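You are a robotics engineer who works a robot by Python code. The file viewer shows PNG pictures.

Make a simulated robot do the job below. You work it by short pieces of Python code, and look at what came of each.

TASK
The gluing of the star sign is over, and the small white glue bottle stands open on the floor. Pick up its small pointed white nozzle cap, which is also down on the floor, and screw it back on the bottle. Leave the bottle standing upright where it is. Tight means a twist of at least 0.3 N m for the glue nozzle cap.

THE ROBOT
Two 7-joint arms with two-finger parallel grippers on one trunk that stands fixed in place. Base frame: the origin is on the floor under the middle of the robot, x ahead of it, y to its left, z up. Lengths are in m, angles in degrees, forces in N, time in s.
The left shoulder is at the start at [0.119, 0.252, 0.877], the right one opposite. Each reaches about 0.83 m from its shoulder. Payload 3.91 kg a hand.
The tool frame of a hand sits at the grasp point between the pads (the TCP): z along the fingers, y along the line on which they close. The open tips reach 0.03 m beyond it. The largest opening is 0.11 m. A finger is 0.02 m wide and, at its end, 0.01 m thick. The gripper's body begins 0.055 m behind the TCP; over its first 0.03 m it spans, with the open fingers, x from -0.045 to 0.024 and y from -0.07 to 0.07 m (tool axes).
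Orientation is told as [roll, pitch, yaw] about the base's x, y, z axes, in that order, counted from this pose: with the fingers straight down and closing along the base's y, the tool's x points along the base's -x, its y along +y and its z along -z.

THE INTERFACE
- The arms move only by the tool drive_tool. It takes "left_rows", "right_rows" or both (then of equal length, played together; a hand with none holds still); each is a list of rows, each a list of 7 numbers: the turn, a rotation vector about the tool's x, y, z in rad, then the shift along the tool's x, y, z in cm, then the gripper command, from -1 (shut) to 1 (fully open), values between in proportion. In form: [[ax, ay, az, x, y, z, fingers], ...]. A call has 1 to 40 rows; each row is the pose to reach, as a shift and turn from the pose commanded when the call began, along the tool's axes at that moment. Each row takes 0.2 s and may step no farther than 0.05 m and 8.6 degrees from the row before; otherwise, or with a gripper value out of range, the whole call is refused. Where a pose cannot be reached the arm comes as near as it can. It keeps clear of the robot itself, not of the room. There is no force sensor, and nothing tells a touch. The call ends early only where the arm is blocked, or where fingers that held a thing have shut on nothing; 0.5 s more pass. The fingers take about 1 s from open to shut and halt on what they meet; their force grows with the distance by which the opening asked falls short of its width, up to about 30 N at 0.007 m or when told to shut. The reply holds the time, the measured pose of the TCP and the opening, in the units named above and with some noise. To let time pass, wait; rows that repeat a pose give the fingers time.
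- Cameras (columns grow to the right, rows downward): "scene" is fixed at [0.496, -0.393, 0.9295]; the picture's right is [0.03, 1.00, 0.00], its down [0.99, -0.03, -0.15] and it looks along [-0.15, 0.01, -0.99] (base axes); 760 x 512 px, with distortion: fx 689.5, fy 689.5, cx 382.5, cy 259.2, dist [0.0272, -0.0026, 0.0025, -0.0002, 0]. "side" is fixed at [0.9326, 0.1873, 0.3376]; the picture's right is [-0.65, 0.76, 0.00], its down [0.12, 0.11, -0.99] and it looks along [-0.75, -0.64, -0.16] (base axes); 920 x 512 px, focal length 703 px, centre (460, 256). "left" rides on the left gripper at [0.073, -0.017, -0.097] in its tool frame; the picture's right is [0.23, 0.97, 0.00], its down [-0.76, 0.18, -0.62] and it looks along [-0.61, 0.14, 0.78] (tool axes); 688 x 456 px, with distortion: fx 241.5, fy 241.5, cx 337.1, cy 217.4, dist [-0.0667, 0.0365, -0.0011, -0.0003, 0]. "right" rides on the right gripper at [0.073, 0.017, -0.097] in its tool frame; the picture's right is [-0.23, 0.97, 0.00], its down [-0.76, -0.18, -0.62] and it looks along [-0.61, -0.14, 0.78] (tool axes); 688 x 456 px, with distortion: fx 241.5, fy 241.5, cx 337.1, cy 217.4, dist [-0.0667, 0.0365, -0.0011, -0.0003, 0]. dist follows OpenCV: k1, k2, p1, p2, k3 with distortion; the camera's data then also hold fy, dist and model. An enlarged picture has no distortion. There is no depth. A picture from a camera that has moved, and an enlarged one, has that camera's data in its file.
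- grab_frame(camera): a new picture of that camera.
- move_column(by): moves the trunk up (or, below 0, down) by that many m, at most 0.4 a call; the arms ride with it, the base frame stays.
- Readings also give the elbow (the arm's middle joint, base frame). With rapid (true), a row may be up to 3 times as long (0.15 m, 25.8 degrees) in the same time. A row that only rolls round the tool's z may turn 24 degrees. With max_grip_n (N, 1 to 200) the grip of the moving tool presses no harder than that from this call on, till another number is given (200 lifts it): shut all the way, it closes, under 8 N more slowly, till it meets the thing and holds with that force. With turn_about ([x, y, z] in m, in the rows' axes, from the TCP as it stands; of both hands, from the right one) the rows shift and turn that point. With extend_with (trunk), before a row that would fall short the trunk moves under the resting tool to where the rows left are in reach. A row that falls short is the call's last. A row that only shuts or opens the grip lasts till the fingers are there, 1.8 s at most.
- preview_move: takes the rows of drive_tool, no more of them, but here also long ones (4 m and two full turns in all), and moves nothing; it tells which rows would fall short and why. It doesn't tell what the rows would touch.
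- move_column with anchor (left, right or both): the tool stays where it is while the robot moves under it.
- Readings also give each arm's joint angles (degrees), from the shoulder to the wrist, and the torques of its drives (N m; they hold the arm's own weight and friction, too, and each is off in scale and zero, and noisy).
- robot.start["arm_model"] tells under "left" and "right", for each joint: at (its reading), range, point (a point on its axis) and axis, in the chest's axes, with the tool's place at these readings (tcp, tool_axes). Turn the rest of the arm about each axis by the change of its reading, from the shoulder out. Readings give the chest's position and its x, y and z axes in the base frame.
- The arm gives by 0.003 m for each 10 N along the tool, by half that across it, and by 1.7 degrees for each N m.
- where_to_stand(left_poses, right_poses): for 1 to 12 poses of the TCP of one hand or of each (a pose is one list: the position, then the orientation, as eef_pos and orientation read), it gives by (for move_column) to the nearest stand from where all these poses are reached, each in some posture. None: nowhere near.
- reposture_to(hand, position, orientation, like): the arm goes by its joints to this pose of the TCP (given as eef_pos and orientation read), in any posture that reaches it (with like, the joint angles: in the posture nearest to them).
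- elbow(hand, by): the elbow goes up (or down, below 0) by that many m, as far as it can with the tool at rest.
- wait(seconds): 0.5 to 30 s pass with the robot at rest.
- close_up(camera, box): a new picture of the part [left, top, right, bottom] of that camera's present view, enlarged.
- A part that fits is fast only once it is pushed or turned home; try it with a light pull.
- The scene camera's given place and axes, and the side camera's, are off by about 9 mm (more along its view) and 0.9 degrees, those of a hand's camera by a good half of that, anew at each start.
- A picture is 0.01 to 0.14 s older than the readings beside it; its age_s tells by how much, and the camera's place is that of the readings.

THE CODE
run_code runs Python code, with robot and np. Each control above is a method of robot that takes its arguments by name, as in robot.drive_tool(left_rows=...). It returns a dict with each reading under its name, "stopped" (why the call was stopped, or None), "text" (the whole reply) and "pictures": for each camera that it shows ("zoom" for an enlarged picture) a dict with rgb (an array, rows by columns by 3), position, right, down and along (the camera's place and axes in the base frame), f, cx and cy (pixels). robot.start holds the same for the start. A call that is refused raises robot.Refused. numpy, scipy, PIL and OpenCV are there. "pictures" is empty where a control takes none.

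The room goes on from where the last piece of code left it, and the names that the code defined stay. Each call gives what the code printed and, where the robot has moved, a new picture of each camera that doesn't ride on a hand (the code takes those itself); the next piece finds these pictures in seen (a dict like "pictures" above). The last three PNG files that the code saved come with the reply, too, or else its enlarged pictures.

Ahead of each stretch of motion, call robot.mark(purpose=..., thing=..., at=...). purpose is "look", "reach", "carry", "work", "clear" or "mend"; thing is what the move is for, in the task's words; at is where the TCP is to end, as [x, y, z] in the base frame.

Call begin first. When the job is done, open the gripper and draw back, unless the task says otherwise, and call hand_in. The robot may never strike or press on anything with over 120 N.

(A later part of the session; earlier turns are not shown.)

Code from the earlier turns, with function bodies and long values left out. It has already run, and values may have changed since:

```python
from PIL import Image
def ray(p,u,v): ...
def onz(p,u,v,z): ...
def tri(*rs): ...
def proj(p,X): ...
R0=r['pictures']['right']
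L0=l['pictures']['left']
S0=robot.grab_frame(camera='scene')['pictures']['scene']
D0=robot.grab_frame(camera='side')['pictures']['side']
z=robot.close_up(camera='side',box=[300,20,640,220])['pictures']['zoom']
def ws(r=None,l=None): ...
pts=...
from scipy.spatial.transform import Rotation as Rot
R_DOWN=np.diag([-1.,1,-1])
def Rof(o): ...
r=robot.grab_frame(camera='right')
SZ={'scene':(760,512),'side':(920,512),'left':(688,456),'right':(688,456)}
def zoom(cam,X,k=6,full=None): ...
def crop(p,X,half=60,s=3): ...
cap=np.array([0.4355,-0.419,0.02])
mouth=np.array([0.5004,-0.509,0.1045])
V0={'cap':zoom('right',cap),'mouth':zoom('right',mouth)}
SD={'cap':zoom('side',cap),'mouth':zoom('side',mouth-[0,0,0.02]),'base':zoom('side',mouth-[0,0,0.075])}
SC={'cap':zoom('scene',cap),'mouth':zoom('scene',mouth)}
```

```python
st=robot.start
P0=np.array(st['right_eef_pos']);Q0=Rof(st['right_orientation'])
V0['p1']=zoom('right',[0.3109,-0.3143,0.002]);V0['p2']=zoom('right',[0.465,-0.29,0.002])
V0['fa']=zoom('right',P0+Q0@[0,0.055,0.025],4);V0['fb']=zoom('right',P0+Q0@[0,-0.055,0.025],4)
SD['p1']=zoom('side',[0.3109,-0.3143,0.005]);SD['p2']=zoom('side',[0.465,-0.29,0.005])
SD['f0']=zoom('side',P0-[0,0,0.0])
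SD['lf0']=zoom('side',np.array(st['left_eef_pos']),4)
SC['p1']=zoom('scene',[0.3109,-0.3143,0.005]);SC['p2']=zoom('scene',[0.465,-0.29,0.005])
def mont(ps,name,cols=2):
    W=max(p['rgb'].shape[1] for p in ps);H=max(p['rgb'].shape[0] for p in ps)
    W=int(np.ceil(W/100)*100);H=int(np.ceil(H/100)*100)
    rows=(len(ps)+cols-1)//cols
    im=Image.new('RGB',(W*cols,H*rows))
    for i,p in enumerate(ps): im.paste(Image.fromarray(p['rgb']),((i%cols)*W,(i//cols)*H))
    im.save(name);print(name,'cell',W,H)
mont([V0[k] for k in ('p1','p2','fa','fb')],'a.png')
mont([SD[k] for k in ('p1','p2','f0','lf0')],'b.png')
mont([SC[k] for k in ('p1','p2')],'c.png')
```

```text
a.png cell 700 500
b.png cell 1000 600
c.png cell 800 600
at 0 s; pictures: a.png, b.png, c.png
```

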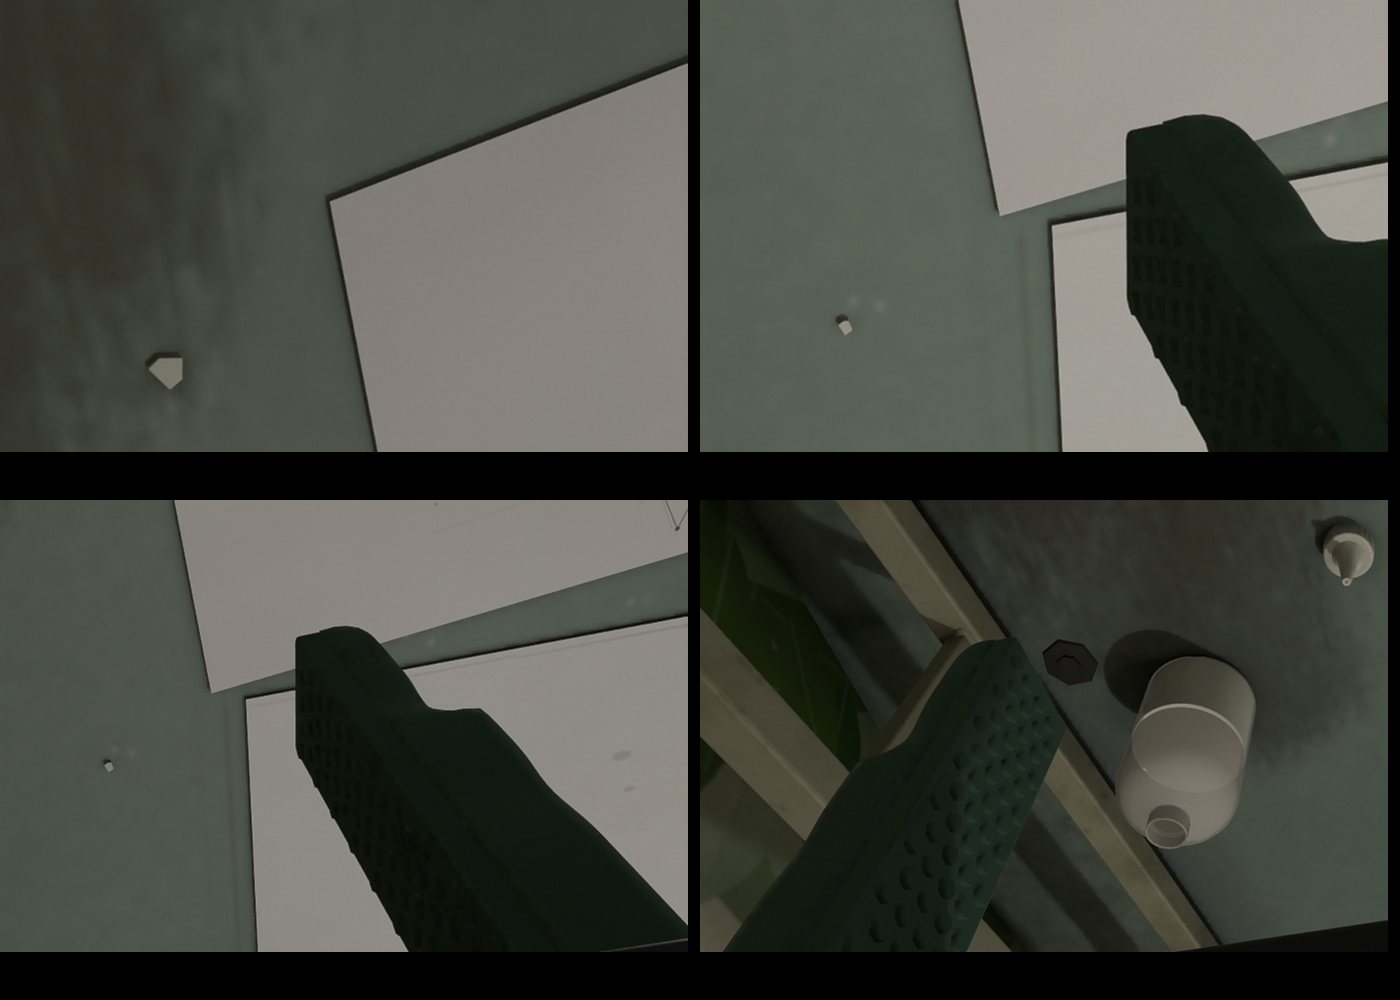

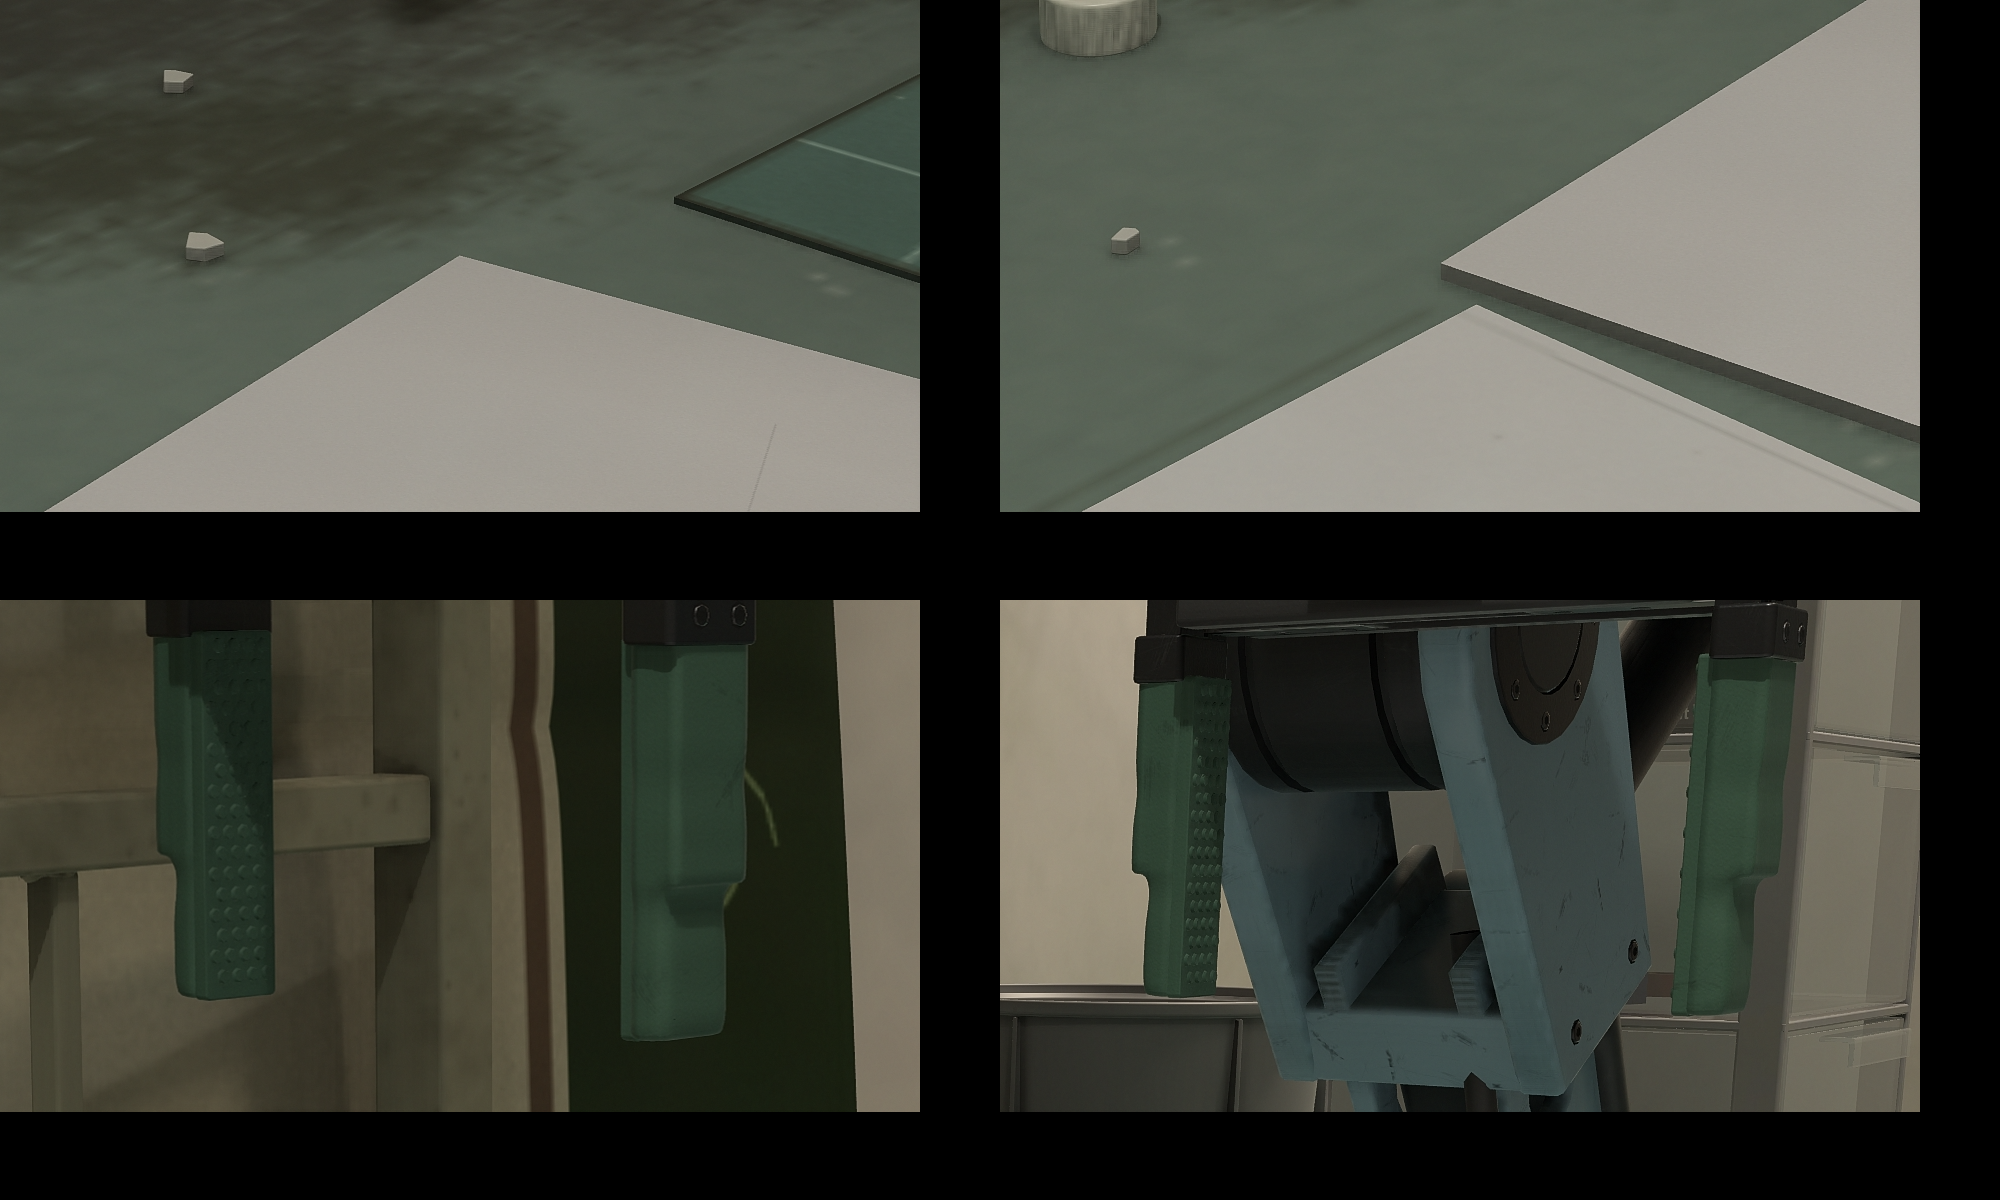

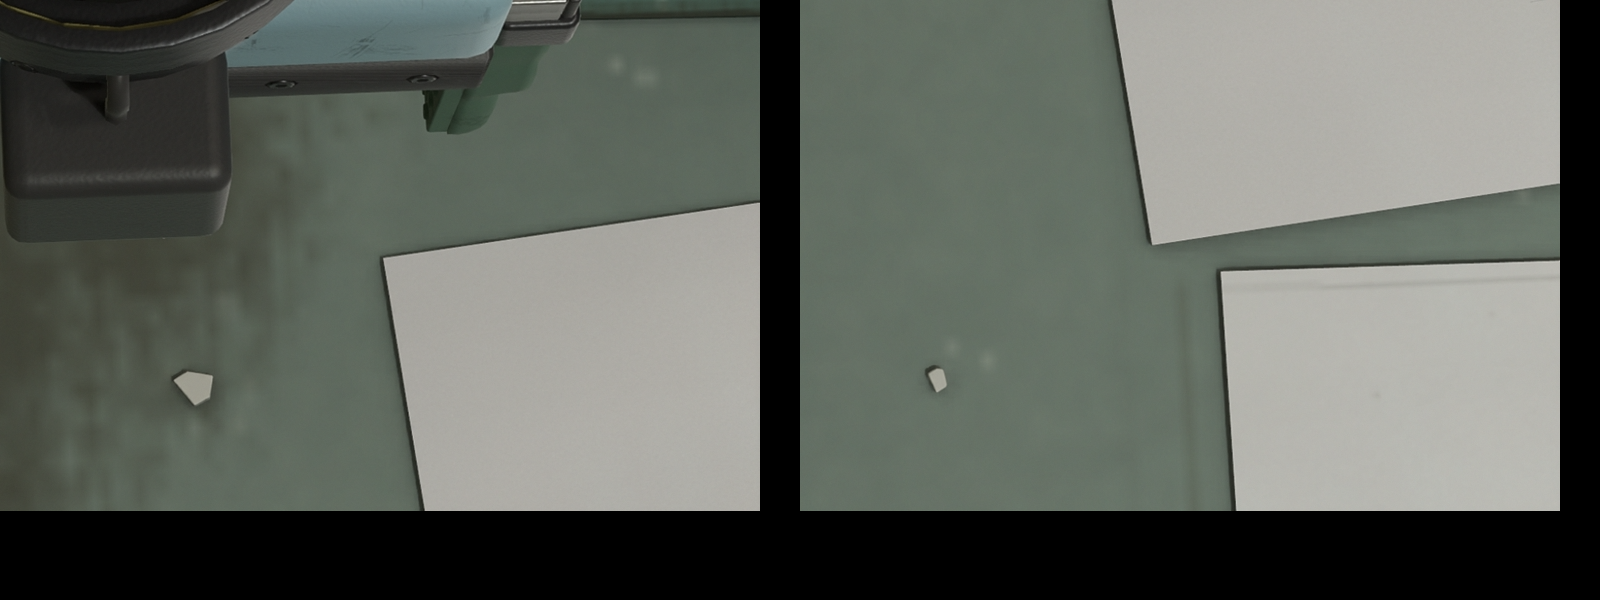

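```python
from scipy.optimize import least_squares
OBS=[]  # cam, picture, point name, u, v, pose key, sigma
POSE={'0':(np.array([0.3235,-0.3839,0.2896]),Q0,0.11),'L0':(np.array([0.2944,-0.0529,0.3428]),Rof([0,0.05,0]),0.11)}
def ob(cam,p,name,u,v,key=None,s=1.0): OBS.append((cam,{k:x for k,x in p.items() if k!='rgb'},name,u,v,key,s))
for p,n,u,v in [('cap','tip',320.7,232),('mouth','mouth',1004.7-688,192.7),('p1','p1',330,202),('p2','p2',300.5,215.5),('p2','p3',352.5,225),('p2','peb',145.5,327.5),('p1','peb2',168,371)]: ob('right',V0[p],n,u,v,'0')
for p,n,u,v in [('fa','F++',296,136),('fa','F-+',297,256),('fb','F+-',315,137),('fb','F--',366,227)]: ob('right',V0[p],n,u,v,'0',2.5)
for p,n,u,v in [('cap','tip',454.3,171),('mouth','mouth',448.3,669.7-512),('p1','p1',459.5,256),('p2','p2',441,263.5),('p2','p3',477,305),('p2','peb',126,233.5),('p1','peb2',203,240)]: ob('side',SD[p],n,u,v)
for n,u,v in [('F--',207,400),('F+-',275,394),('F-+',621,438)]: ob('side',SD['f0'],n,u,v,'0',2.5)
for n,u,v in [('F--',181,397),('F+-',217,395),('F-+',671,414)]: ob('side',SD['lf0'],n,u,v,'L0',3)
for p,n,u,v in [('cap','tip',385,249),('mouth','mouth',1147.5-760,250),('p1','p1',384,258),('p2','p2',352,244.5),('p2','p3',421,271),('p2','peb',137.5,379.5),('p1','peb2',196,386)]: ob('scene',SC[p],n,u,v)
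CAMS=['scene','side','right']
MOUNT_R=Q0.T@np.array([R0['right'],R0['down'],R0['along']]).T
U,_,Vt=np.linalg.svd(MOUNT_R);MOUNT_R=U@Vt
MOUNT_T=np.array([0.073,0.017,-0.097])
LM={'tip':[0.4355,-0.419,0.038],'mouth':[0.5,-0.509,0.1045],'p1':[0.311,-0.314,0.003],'p2':[0.462,-0.2975,0.003],'p3':[0.469,-0.283,0.003],'peb':[0.49,-0.345,0.003],'peb2':[0.34,-0.36,0.003]}
def campose(cam,p,sol,pose=None):
    if cam=='right':
        P,Q=pose[:2];R=Q@MOUNT_R;t=P+Q@MOUNT_T
    else:
        R=np.array([p['right'],p['down'],p['along']]).T;t=np.array(p['position'])
    c=sol['cam'][cam]
    return t+R@c[:3],R@Rot.from_rotvec(c[3:]).as_matrix()
def fix(cam,p,pose=None,sol=None):
    t,R=campose(cam,p,sol or SOL,pose);q=dict(p);q.update(position=t,right=R[:,0],down=R[:,1],along=R[:,2]);return q
def BA(verbose=True):
    global SOL
    names=list(LM);keys=list(POSE)
    def unpack(x):
        s={'cam':{c:x[6*i:6*i+6] for i,c in enumerate(CAMS)}};o=6*len(CAMS)
        s['lm']={n:x[o+3*i:o+3*i+3] for i,n in enumerate(names)};o+=3*len(names)
        s['dp']={k:x[o+6*i:o+6*i+6] for i,k in enumerate(keys)};o+=6*len(keys)
        s['pose']={k:(POSE[k][0]+d[:3],Rot.from_rotvec(d[3:]).as_matrix()@POSE[k][1],POSE[k][2]) for k,d in s['dp'].items()}
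        s['f']=x[o:o+3];return s
    def res(x):
        s=unpack(x);r=[]
        for cam,p,n,u,v,key,sg in OBS:
            pose=s['pose'].get(key)
            if n[0]=='F':
                sx=1 if n[1]=='+' else -1;sy=1 if n[2]=='+' else -1
                X=pose[0]+pose[1]@[sx*s['f'][0],sy*(pose[2]/2+s['f'][1]),s['f'][2]]
            else: X=s['lm'][n]
            t,R=campose(cam,p,s,pose);c=R.T@(X-t)
            r+=[(p['f']*c[0]/c[2]+p['cx']-u)/sg,(p['f']*c[1]/c[2]+p['cy']-v)/sg]
        for c in CAMS:
            k=0.6 if c=='right' else 1
            r+=list(s['cam'][c][:3]/(np.array([0.005,0.005,0.008])*k))+list(s['cam'][c][3:]/(0.01*k))
        for d in s['dp'].values(): r+=list(d[:3]/0.0005)+list(d[3:]/0.001)
        r+=list((s['f']-[0.0097,0.0002,0.03])/0.0005)
        r+=[(s['lm'][n][2]-0.003)/0.0007 for n in ('p1','p2','p3','peb','peb2')]
        return np.array(r)
    x0=np.r_[np.zeros(6*len(CAMS)),np.ravel([LM[n] for n in names]),np.zeros(6*len(keys)),0.0097,0,0.03]
    o=least_squares(res,x0,x_scale=0.001);SOL=unpack(o.x)
    if verbose:
        print('cost',o.cost,'n',len(OBS));print(SOL['cam']);print(SOL['lm']);print(SOL['dp']);print(SOL['f'])
        for i,b in enumerate(OBS):
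            if np.abs(o.fun[2*i:2*i+2]).max()>1.8: print(b[0],b[2],b[5],o.fun[2*i:2*i+2])
BA()
robot.mark(purpose='reach',thing='glue nozzle cap',at=[0.324,-0.384,0.148])
m=robot.move_column(by=-0.142);print(m['text'])
```

```text
cost 11.542222923428445 n 31
{'scene': array([-0.0029, -0.0055, -0.0128,  0.0012,  0.002 ,  0.0042]), 'side': array([ 0.0009, -0.0048, -0.0011, -0.0058,  0.0058, -0.0026]), 'right': array([ 0.0033,  0.0017, -0.0046,  0.0011,  0.0028, -0.0102])}
{'tip': array([ 0.4288, -0.42  ,  0.035 ]), 'mouth': array([ 0.494 , -0.5123,  0.1017]), 'p1': array([ 0.3032, -0.3134,  0.0032]), 'p2': array([ 0.4567, -0.2964,  0.0028]), 'p3': array([ 0.4633, -0.2812,  0.0027]), 'peb': array([ 0.4849, -0.3463,  0.0028]), 'peb2': array([ 0.3313, -0.3581,  0.0032])}
{'0': array([-0.0001,  0.0003,  0.0003,  0.    ,  0.0001,  0.0002]), 'L0': array([ 0.0001, -0.0003, -0.0002, -0.    , -0.    , -0.    ])}
[0.0098 0.0007 0.03  ]
time: 0.8
left_eef_pos: [0.295, -0.0536, 0.336]
left_orientation: [0.0, 0.1, 0.0]
left_finger_gap: 0.11
left_joint angles: [35.2, -8.0, -49.9, 91.3, -11.0, -92.3, 49.0]
left_joint torques: [2.7, -7.12, -1.8, 7.73, -0.01, 0.05, 0.01]
left_elbow: [0.097, 0.1814, 0.5434]
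left hand out of reach, approached as far as the arm can: row 1 (row 1: the arm would meet the robot's body; short by 0.135 m and 0.0 degrees)
right_eef_pos: [0.3232, -0.3837, 0.2832]
right_orientation: [-0.1, 0.0, 0.0]
right_finger_gap: 0.1099
right_joint angles: [20.6, 21.3, 3.0, 98.4, 21.3, -76.6, 0.3]
right_joint torques: [2.52, 5.3, 2.67, 5.63, -0.07, 0.04, -0.04]
right_elbow: [0.0292, -0.3746, 0.5673]
trunk travel left (down, up): [-0.135, 0.38]
chest position: [0.1053, -0.0011, 0.8831]
chest axes: [[0.733, 0.0, -0.6802], [0.0, 1.0, -0.0001], [0.6802, 0.0, 0.733]]
at 1 s; pictures: scene, side
```

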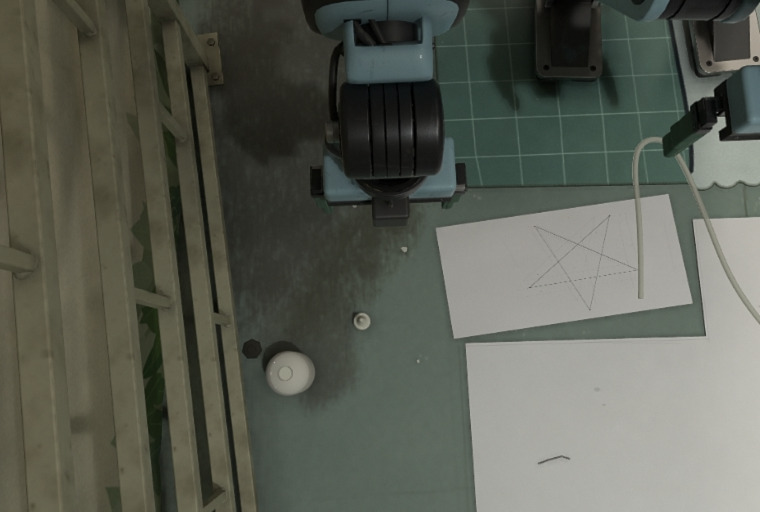

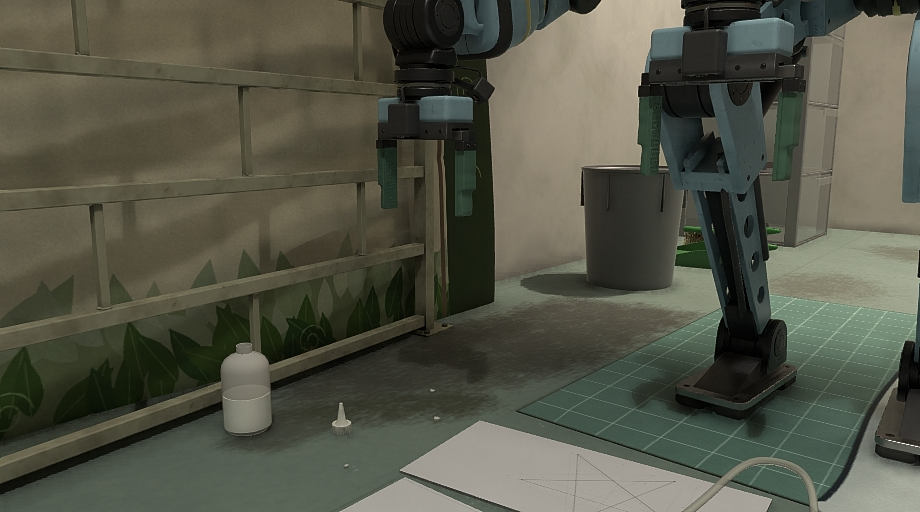

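```python
from scipy.spatial.transform import Slerp
CMD={'left':(np.array([0.2946,-0.0532,0.336]),Rof([0,0,0])),'right':(np.array([0.3233,-0.3838,0.283]),Rof([0,0,0]))}
def g(gap): return float(np.clip(gap/0.11*2-1,-1,1))
def rows_for(hand,poses):
    P,Q=CMD[hand]
    return [[*map(float,Rot.from_matrix(Q.T@q).as_rotvec()),*map(float,100*Q.T@(np.array(p)-P)),f] for p,q,f in poses]
def seg(P,Q,P1,Q1,f0,f1,n=None,v=0.04,w=8.0):
    P=np.array(P,float);P1=np.array(P1,float)
    a=np.degrees(Rot.from_matrix(Q.T@Q1).magnitude())
    n=n or max(1,int(np.ceil(max(np.linalg.norm(P1-P)/v,a/w))))
    s=Slerp([0,1],Rot.from_matrix([Q,Q1]))
    return [(P+(P1-P)*t,s(t).as_matrix(),f0+(f1-f0)*t) for t in np.arange(1,n+1)/n]
LOG=[]
def go(hand,poses,**kw):
    r=robot.drive_tool(**{hand+'_rows':rows_for(hand,poses)},**kw)
    CMD[hand]=(np.array(poses[-1][0]),poses[-1][1]);LOG.append(r)
    print('\n'.join(l for l in r['text'].split('\n') if not l.startswith(('left_' if hand=='right' else 'right_','chest axes'))),'\nstopped:',r['stopped'])
    return r
ps=seg(*CMD['left'],[0.52,0.14,0.42],Rof([0,0,0]),1,1,v=0.045)
pv=robot.preview_move(left_rows=rows_for('left',ps));print(pv['text'])
```

```text
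every row is in reach
at 1 s; pictures: scene, side
```

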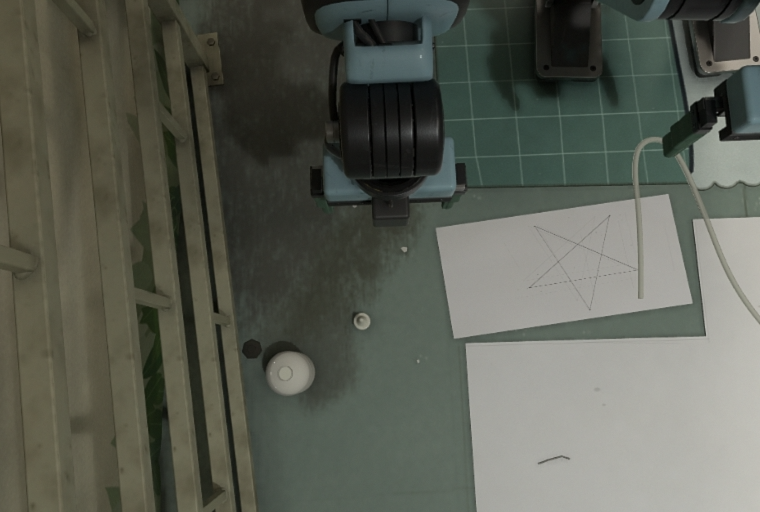

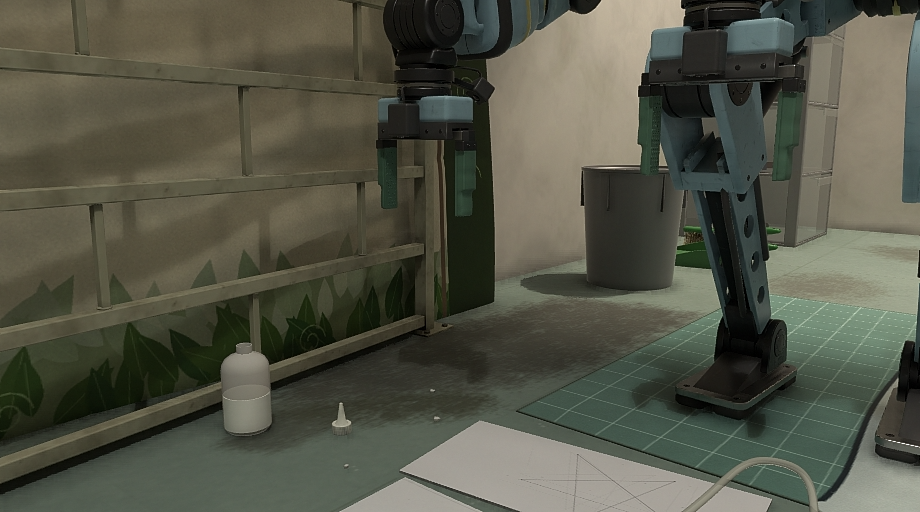

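```python
robot.mark(purpose='clear',thing='left arm, clear of the legs so the trunk can sink toward the nozzle cap',at=[0.52,0.14,0.42])
r=go('left',ps)
robot.mark(purpose='reach',thing='glue nozzle cap',at=[0.323,-0.384,0.148])
m=robot.move_column(by=r['trunk travel left (down, up)'][0]);print(m['text'])
```

```text
time: 2.5
left_eef_pos: [0.5221, 0.1419, 0.42]
left_orientation: [-0.1, 0.2, -0.1]
left_finger_gap: 0.11
left_joint angles: [59.8, 4.6, -24.3, 91.4, 11.5, -105.0, 25.1]
left_joint torques: [10.72, -0.88, 1.84, 8.17, -0.14, -0.07, 0.04]
left_elbow: [0.2414, 0.265, 0.5569]
left joints allow a turn about the tool's z of: [240.0, -90.0]
trunk travel left (down, up): [-0.135, 0.38]
chest position: [0.1056, -0.0012, 0.8826] 
stopped: None
time: 4.7
left_eef_pos: [0.5182, 0.1383, 0.2861]
left_orientation: [-0.1, 0.0, -0.1]
left_finger_gap: 0.11
left_joint angles: [56.7, 1.2, -20.5, 98.2, 4.6, -106.2, 21.3]
left_joint torques: [9.21, -1.47, 0.46, 7.8, -0.1, 0.02, 0.1]
left_elbow: [0.2357, 0.2492, 0.4196]
right_eef_pos: [0.3235, -0.3829, 0.1488]
right_orientation: [-0.1, -0.2, 0.1]
right_finger_gap: 0.1099
right_joint angles: [19.6, 27.0, -1.6, 100.4, 24.1, -70.6, 6.5]
right_joint torques: [0.96, 5.53, 3.27, 5.12, -0.11, 0.06, -0.06]
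right_elbow: [0.0443, -0.402, 0.4667]
trunk travel left (down, up): [0.0, 0.514]
chest position: [0.1419, -0.0006, 0.7566]
chest axes: [[0.6748, 0.0, -0.738], [0.0, 1.0, 0.0], [0.738, 0.0, 0.6748]]
at 5 s; pictures: scene, side
```

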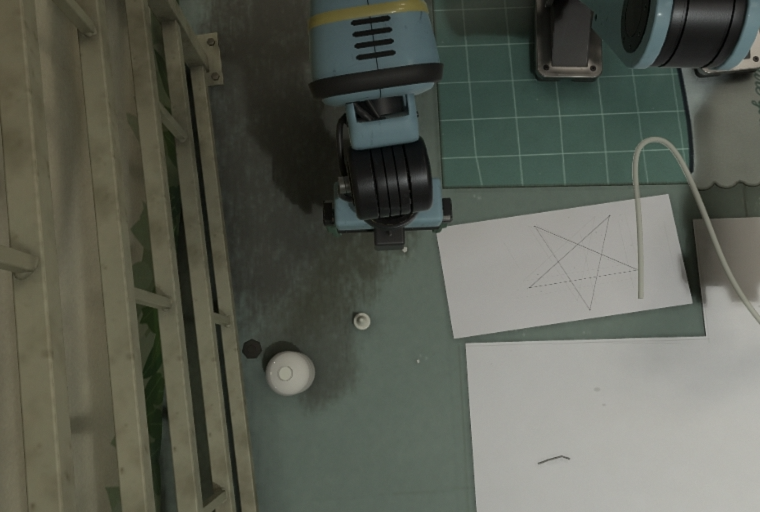

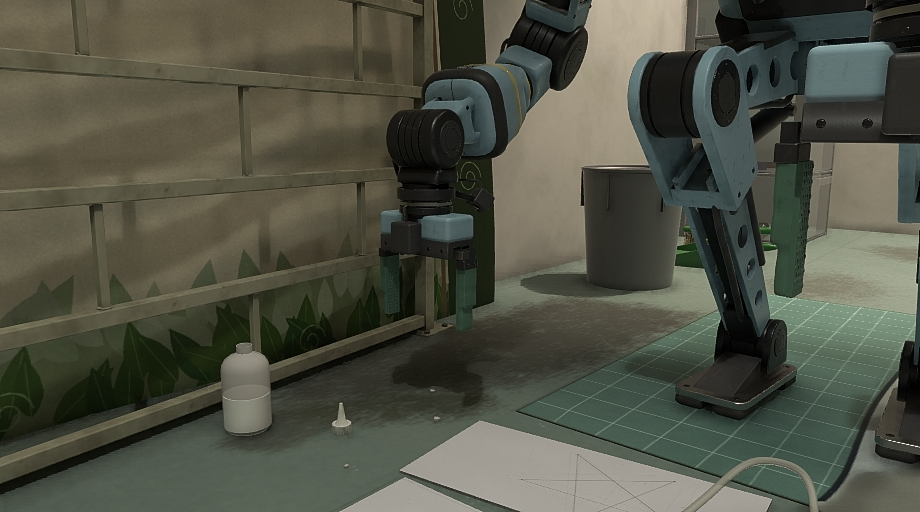

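```python
def pose_from(r,p,hand='right'):
    Rc=np.array([p['right'],p['down'],p['along']]).T;U,_,Vt=np.linalg.svd(Rc@MOUNT_R.T);Qc=U@Vt
    Pc=np.array(p['position'])-Qc@MOUNT_T
    Pr=np.array(r['right_eef_pos']);Qr=Rof(r['right_orientation'])
    print('from cam',Pc,Rot.from_matrix(Qc@R_DOWN.T).as_euler('xyz',degrees=True),'reading',Pr,r['right_orientation'])
    return (Pc+Pr)/2,Rot.from_matrix([Qc,Qr]).mean().as_matrix(),r['right_finger_gap']
R1=robot.grab_frame(camera='right')['pictures']['right']
POSE['1']=pose_from(m,R1)
CMD['right']=(np.array([0.3233,-0.3838,0.148]),Rof([0,0,0]))
def zm(cam,X,k=6,key=None):
    full=robot.grab_frame(camera=cam)['pictures'][cam]
    return zoom(cam,X,k,fix(cam,full,POSE.get(key)))
L=SOL['lm']
V1={k:zm('right',L[k],6,'1') for k in ('tip','p1','peb','p2')}
SD['f1']=zm('side',POSE['1'][0]-[0,0,0.02]);SC['f1']=zm('scene',POSE['1'][0],5)
mont([V1[k] for k in V1],'a.png');mont([SD['f1'],R1],'b.png')
Y=lambda y:Rof([0,0,y])
for y0 in (40,):
    ps=[([0.429,-0.42,0.08],Y(y0),0),([0.429,-0.42,0.03],Y(y0),0),([0.44,-0.435,0.16],Y(y0),0),([0.494,-0.512,0.16],Y(y0),0),([0.494,-0.512,0.11],Y(y0),0),([0.494,-0.512,0.11],Y(-50),0),([0.494,-0.512,0.11],Y(-120),0),([0.494,-0.512,0.11],Y(-178),0)]
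    print(robot.preview_move(right_rows=rows_for('right',ps))['text'])
```

```text
from cam [ 0.3215 -0.3838  0.1464] [-0.1246 -0.2355  0.0765] reading [ 0.3235 -0.3829  0.1488] [-0.1, -0.2, 0.1]
a.png cell 700 500
b.png cell 1000 600
every row is in reach
at 5 s; pictures: scene, side, a.png, b.png
```

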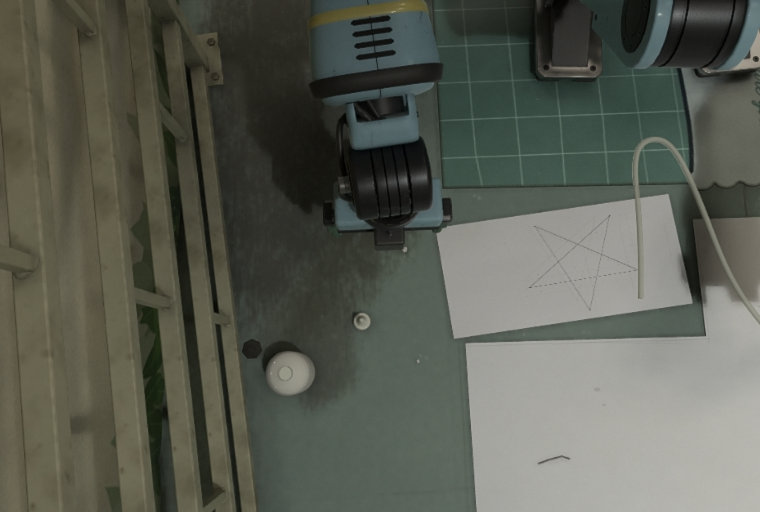

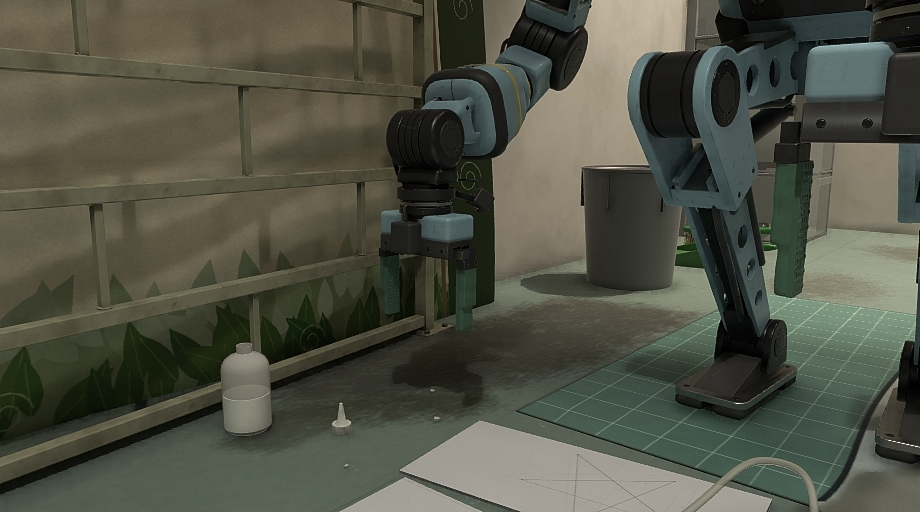

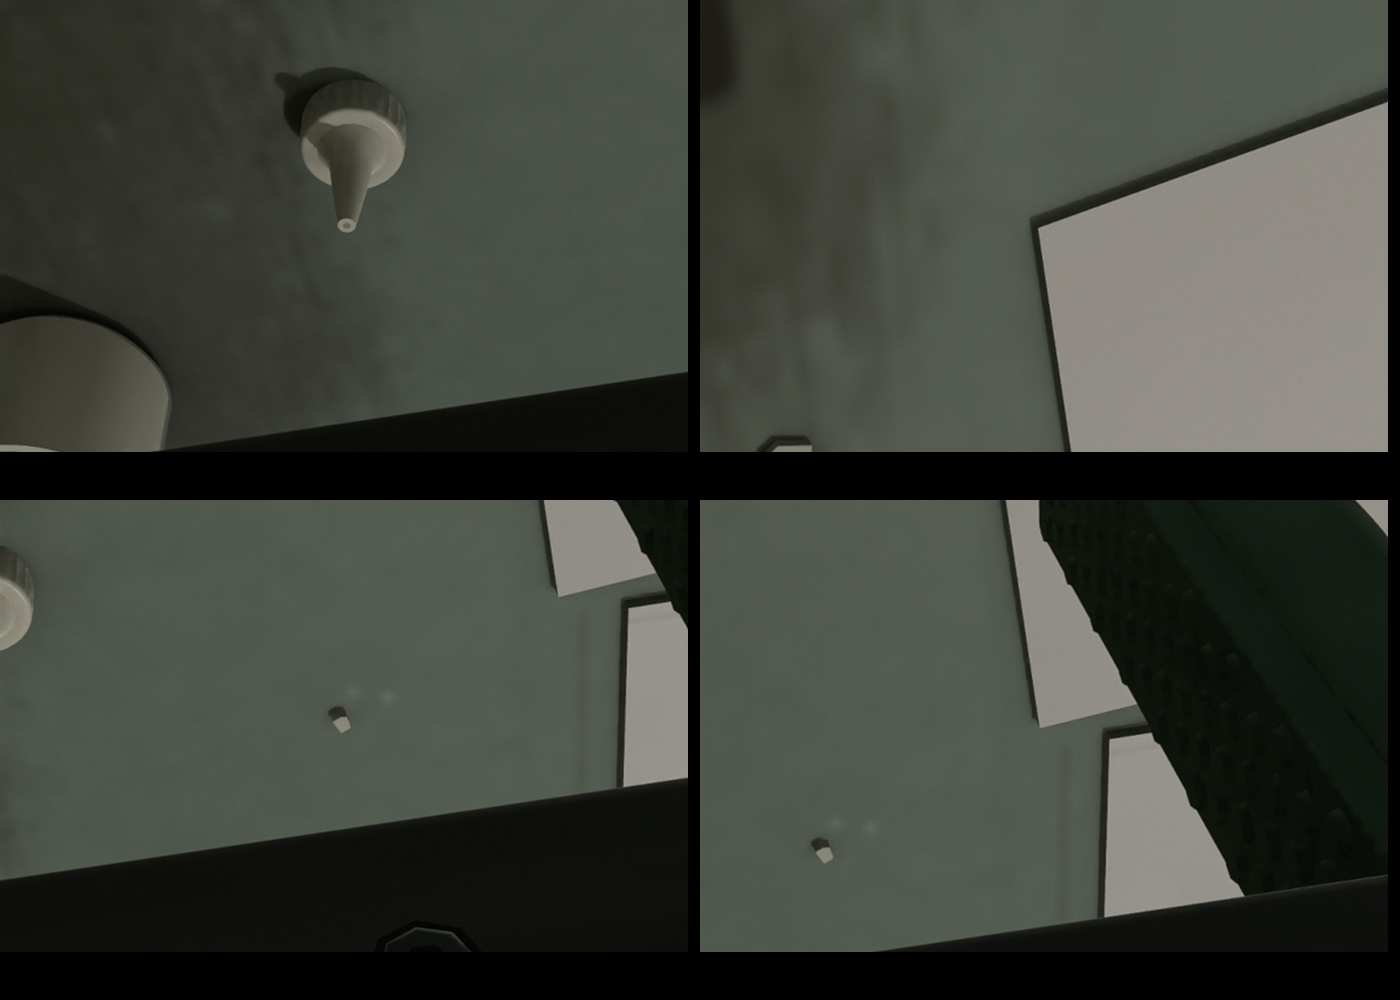

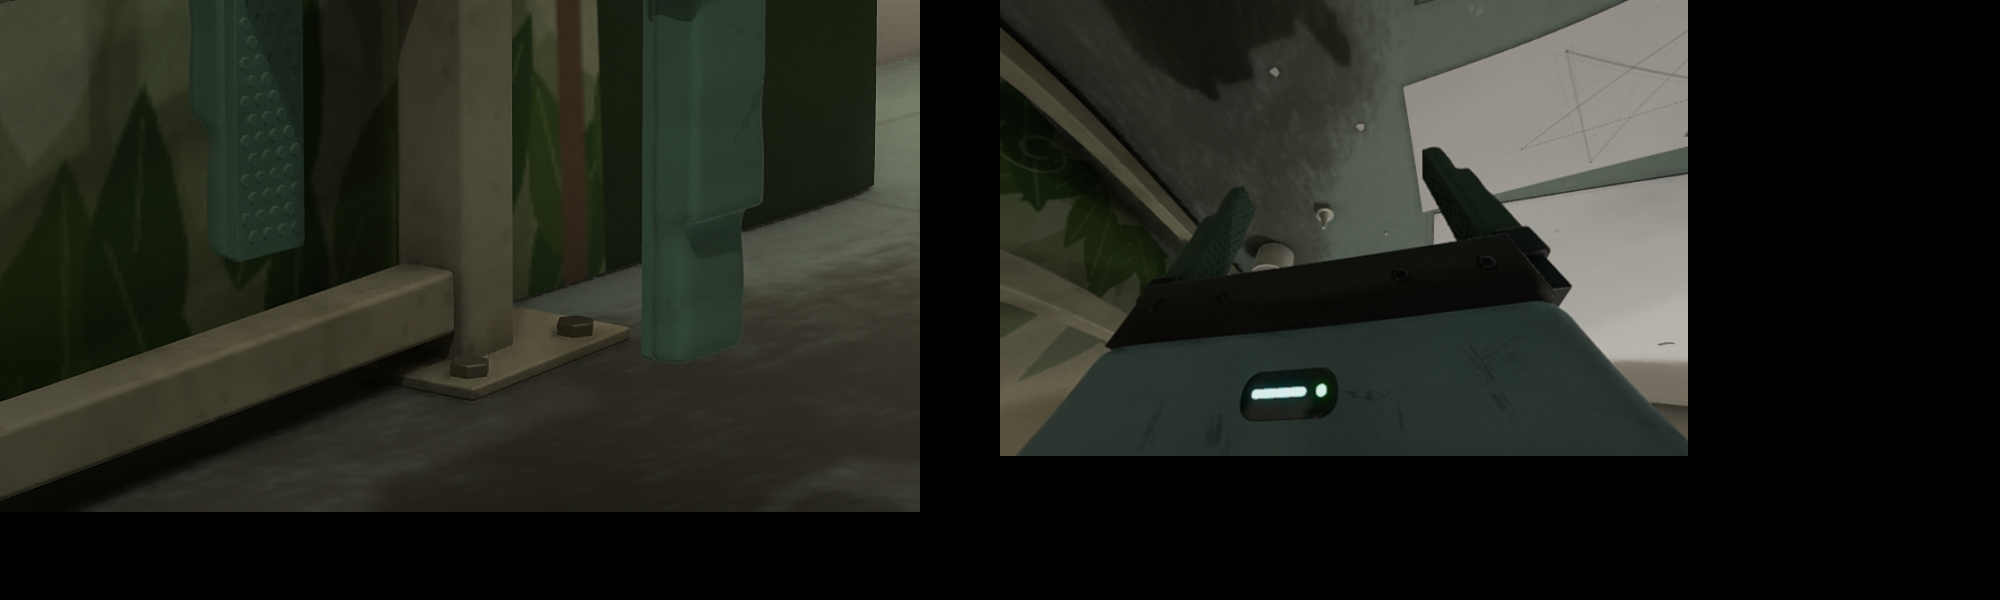

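```python
OFF=np.array([-0.0015,0.0005,-0.0017]);DIFFS=[]
def pose_from(r,p):
    Rc=np.array([p['right'],p['down'],p['along']]).T;U,_,Vt=np.linalg.svd(Rc@MOUNT_R.T);Qc=U@Vt
    Pc=np.array(p['position'])-Qc@MOUNT_T+Qc@OFF
    Pr=np.array(r['right_eef_pos']);DIFFS.append(Qc.T@(Pr-Pc))
    print('from cam',Pc,Rot.from_matrix(Qc@R_DOWN.T).as_euler('xyz',degrees=True),'reading',Pr,r['right_orientation'])
    return (Pc+Pr)/2,Qc,r['right_finger_gap']
POSE['0']=pose_from(robot.start,R0);POSE['1']=pose_from(m,R1)
for p,n,u,v in [('tip','tip',346.7,225.5),('p1','p1',339,228),('p2','p2',340,227),('p2','p3',409.5,239),('peb','peb',342,224.5)]: ob('right',V1[p],n,u,v,'1')
for n,u,v in [('F--',240,262),('F+-',305,246),('F-+',642,357)]: ob('side',SD['f1'],n,u,v,'1',2.5)
ob('scene',SC['p1'],'F-+',428,132,'0',2.5)
BA()
S=fix('scene',S0);D=fix('side',D0);L=SOL['lm']
for k,(a,b) in pts.items():
    print(k,tri(ray(S,a[0]/2-.25,a[1]/2-.25),ray(D,b[0]/2-.25,b[1]/2-.25))[0])
# near face of the lowest rail (top edge) from the scene close-up
Sm=fix('scene',SC['mouth'])
for z in (0.06,0.066):
    a=onz(Sm,856-760,10,z);b=onz(Sm,912-760,480,z);d=(b-a)/np.linalg.norm(b-a)
    print(z,a,b,np.degrees(np.arctan2(d[1],d[0])),'dist of bottle axis',np.cross(d,L['mouth']-a)[2])
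# hand sizes from the start picture
for nm,(u,v,z) in {'blue corner a':(650,398,0.29+0.108),'blue corner b':(912,390,0.29+0.108),'wrist a':(682,250,0.48),'wrist b':(889,250,0.48),'connector':(650,255,0.48),'cable':(657,150,0.49),'box':(785,447,0.29+0.06),'forearm a':(603,5,0.52),'forearm b':(936,5,0.52)}.items():
    print(nm,onz(S,u/2,v/2,z)-POSE['0'][0])
```

```text
from cam [ 0.3242 -0.3836  0.2904] [0. 0. 0.] reading [ 0.3243 -0.3839  0.2905] [0.0, 0.0, 0.0]
from cam [ 0.323  -0.3833  0.1481] [-0.1246 -0.2355  0.0765] reading [ 0.3235 -0.3829  0.1488] [-0.1, -0.2, 0.1]
cost 13.212643365144771 n 40
{'scene': array([-0.004 , -0.0054, -0.0139,  0.0003,  0.0029,  0.0041]), 'side': array([ 0.0002, -0.005 , -0.0029, -0.006 ,  0.006 , -0.0018]), 'right': array([ 0.0034,  0.0018, -0.0048,  0.0008,  0.0019, -0.0105])}
{'tip': array([ 0.4297, -0.4202,  0.0351]), 'mouth': array([ 0.495 , -0.5126,  0.102 ]), 'p1': array([ 0.304 , -0.3134,  0.0031]), 'p2': array([ 0.4577, -0.2965,  0.0027]), 'p3': array([ 0.4643, -0.2813,  0.0027]), 'peb': array([ 0.486 , -0.3465,  0.0028]), 'peb2': array([ 0.3322, -0.3582,  0.0032])}
{'0': array([ 0.    ,  0.0003, -0.0003, -0.    ,  0.0002,  0.0001]), 'L0': array([ 0.0001, -0.0002, -0.0002, -0.    , -0.    , -0.    ]), '1': array([-0.    , -0.    ,  0.0006,  0.0001, -0.0002,  0.0001])}
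[0.0098 0.0008 0.0299]
rail1 post [ 0.4282 -0.5945  0.0638]
rail2 post a [ 0.2163 -0.6206  0.1614]
rail3 post [ 0.4272 -0.5985  0.2925]
rail4 post [ 0.2182 -0.6185  0.4235]
bolt1 [ 0.0714 -0.6179  0.0082]
bolt2 [ 0.0195 -0.6243  0.008 ]
rail2 post b [ 0.6214 -0.577   0.1598]
paper1 [ 0.3037 -0.3133  0.0033]
paper2 [ 0.4573 -0.2968  0.0019]
paper3 [ 0.4646 -0.2816  0.0027]
0.06 [ 0.4424 -0.5795  0.06  ] [ 0.5407 -0.5684  0.06  ] 6.444019491227046 dist of bottle axis 0.06052852827885771
0.066 [ 0.4427 -0.5783  0.066 ] [ 0.5404 -0.5672  0.066 ] 6.444019491227061 dist of bottle axis 0.059335045342149347
blue corner a [ 0.0315 -0.0533  0.1076]
blue corner b [0.0322 0.0533 0.1076]
wrist a [-0.0009 -0.0347  0.1895]
wrist b [0.0019 0.038  0.1895]
connector [ 0.0005 -0.0459  0.1895]
cable [-0.0338 -0.0418  0.1996]
box [0.0438 0.0019 0.0595]
forearm a [-0.0715 -0.0563  0.2296]
forearm b [-0.0674  0.0535  0.2296]
at 5 s; pictures: none, as the robot has not moved
```

```python
def bez(ctrl,y0,y1,f0,f1,n):
    from math import comb
    ctrl=np.array(ctrl,float);k=len(ctrl)-1;out=[]
    for t in np.arange(1,n+1)/n:
        p=sum(comb(k,i)*t**i*(1-t)**(k-i)*ctrl[i] for i in range(k+1));s=min(1,t/0.8)
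        out.append((p,Y(y0+(y1-y0)*s),f0+(f1-f0)*s))
    return out
T=np.array([0.4297,-0.4202,0.048])
ps=bez([CMD['right'][0],[0.38,-0.403,0.13],T+[0,0,0.05],T],0,35,1,g(0.042),8)
robot.mark(purpose='reach',thing='glue nozzle cap',at=[0.4297,-0.4202,0.032])
r=go('right',ps)
R2=robot.grab_frame(camera='right')['pictures']['right'];POSE['2']=pose_from(r,R2)
V2={'tip':zm('right',L['tip']-[0,0,0.015],3.5,'2')};SD['f2']=zm('side',L['tip'])
mont([V2['tip'],R2],'a.png');mont([SD['f2']],'b.png',1)
print('pred tip',proj(fix('right',V2['tip'],POSE['2']),L['tip']))
```

```text
time: 6.7
right_eef_pos: [0.4311, -0.421, 0.0482]
right_orientation: [0.1, 0.0, 34.8]
right_finger_gap: 0.0421
right_joint angles: [51.0, 26.8, -18.9, 53.5, 34.1, -53.1, -37.4]
right_joint torques: [7.09, 7.82, 2.98, 4.03, -0.15, -0.14, 0.07]
right_elbow: [0.199, -0.3911, 0.4436]
right joints allow a turn about the tool's z of: [280.0, -150.0]
trunk travel left (down, up): [0.0, 0.514]
chest position: [0.1419, -0.0006, 0.7567] 
stopped: None
from cam [ 0.4298 -0.4189  0.0503] [ 0.0952 -0.0921 34.8487] reading [ 0.4311 -0.421   0.0482] [0.1, 0.0, 34.8]
a.png cell 700 500
b.png cell 1000 600
pred tip [[344.7715 275.9651]]
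at 7 s; pictures: scene, side, a.png, b.png
```

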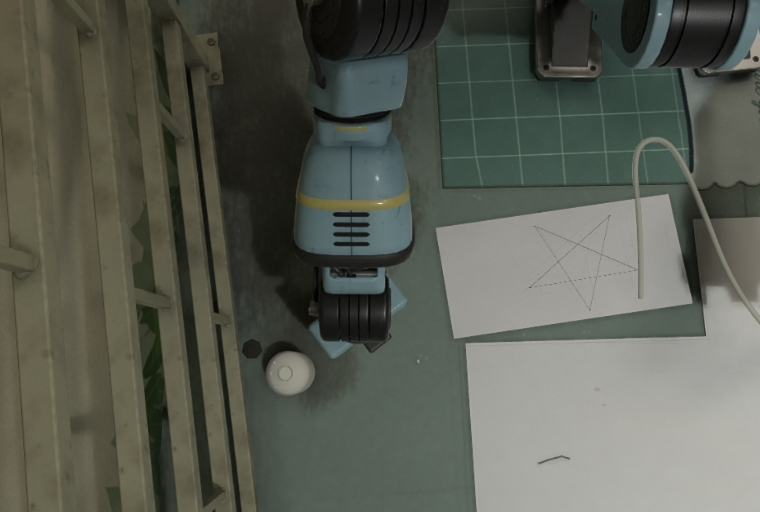

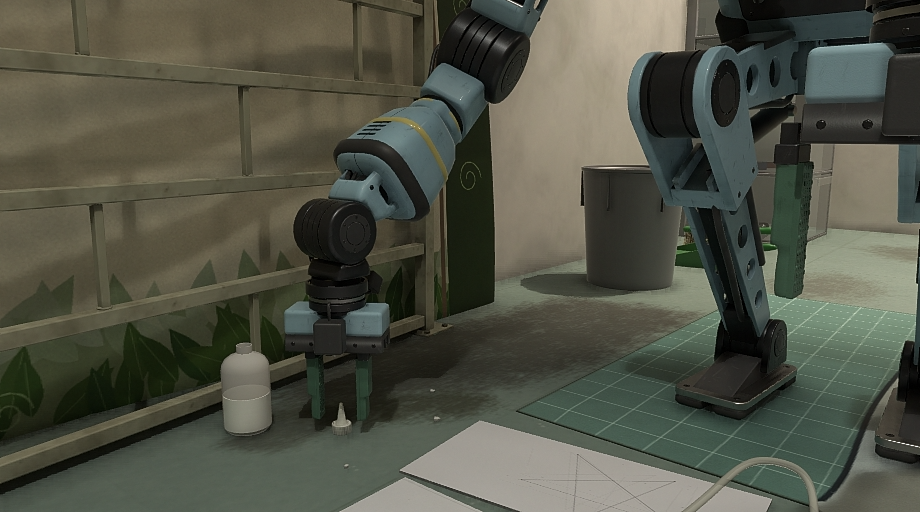

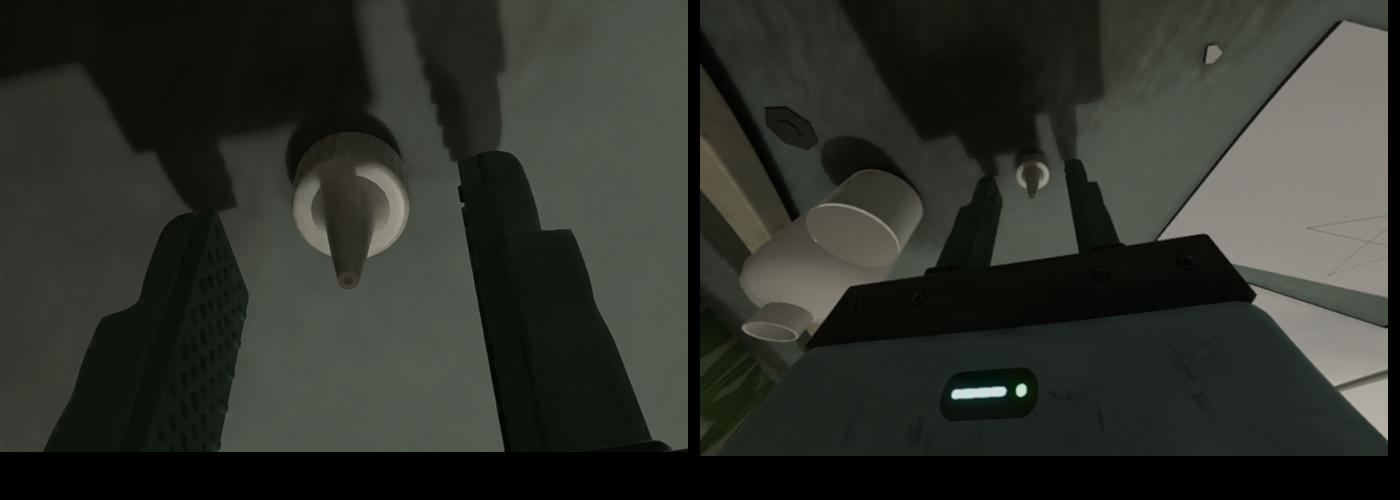

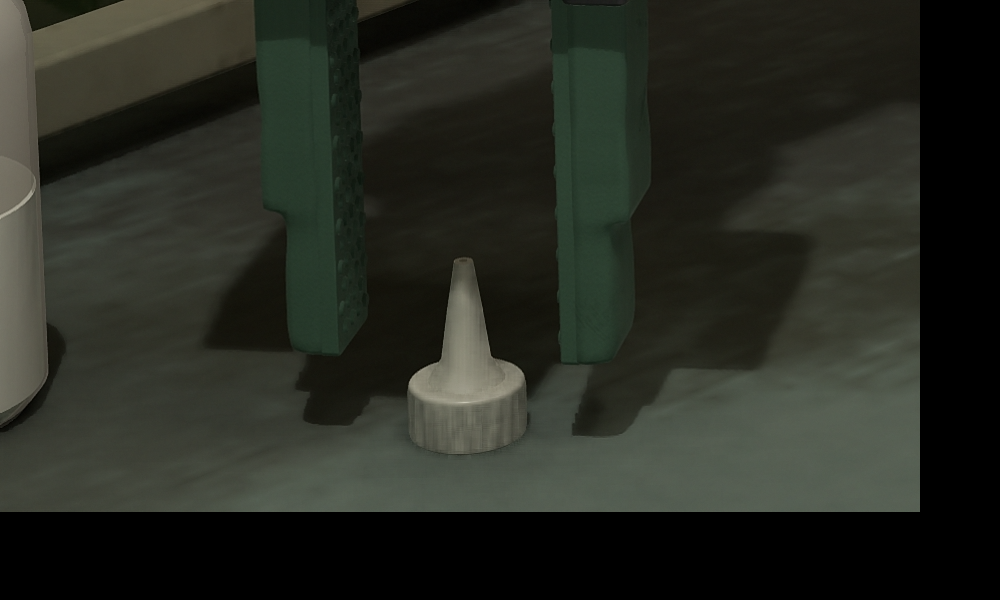

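```python
OFF=np.zeros(3)
POSE['0']=pose_from(robot.start,R0);POSE['1']=pose_from(m,R1);POSE['2']=pose_from(r,R2)
ob('right',V2['tip'],'tip',348.7,280.5,'2')
for n,u,v in [('F+-',217,210),('F--',249,295),('F++',458,160)]: ob('right',V2['tip'],n,u,v,'2',2)
for n,u,v in [('F--',340,355),('F+-',367,316),('F-+',561,363)]: ob('side',SD['f2'],n,u,v,'2',2)
BA(False);L=SOL['lm']
for k in ('mouth','p1','peb2'): V2[k]=zm('right',L[k],4,'2')
mont([V2[k] for k in ('mouth','p1','peb2')],'a.png')
for k in V2: print(k,proj(fix('right',V2[k],SOL['pose']['2']),L[k]))
P,Q,_=SOL['pose']['2'];print(P,L['tip'],Q.T@(L['tip']-P))
```

```text
from cam [ 0.3227 -0.3841  0.2887] [0. 0. 0.] reading [ 0.3243 -0.3839  0.2905] [0.0, 0.0, 0.0]
from cam [ 0.3215 -0.3838  0.1464] [-0.1246 -0.2355  0.0765] reading [ 0.3235 -0.3829  0.1488] [-0.1, -0.2, 0.1]
from cam [ 0.4289 -0.4201  0.0486] [ 0.0952 -0.0921 34.8487] reading [ 0.4311 -0.421   0.0482] [0.1, 0.0, 34.8]
a.png cell 700 500
tip [[348.6046 280.4045]]
mouth [[278.9739 227.6531]]
p1 [[485.6884 114.5024]]
peb2 [[350.6114 214.0725]]
[ 0.4297 -0.4206  0.0484] [ 0.4294 -0.4201  0.0349] [0.     0.0006 0.0135]
at 7 s; pictures: a.png
```

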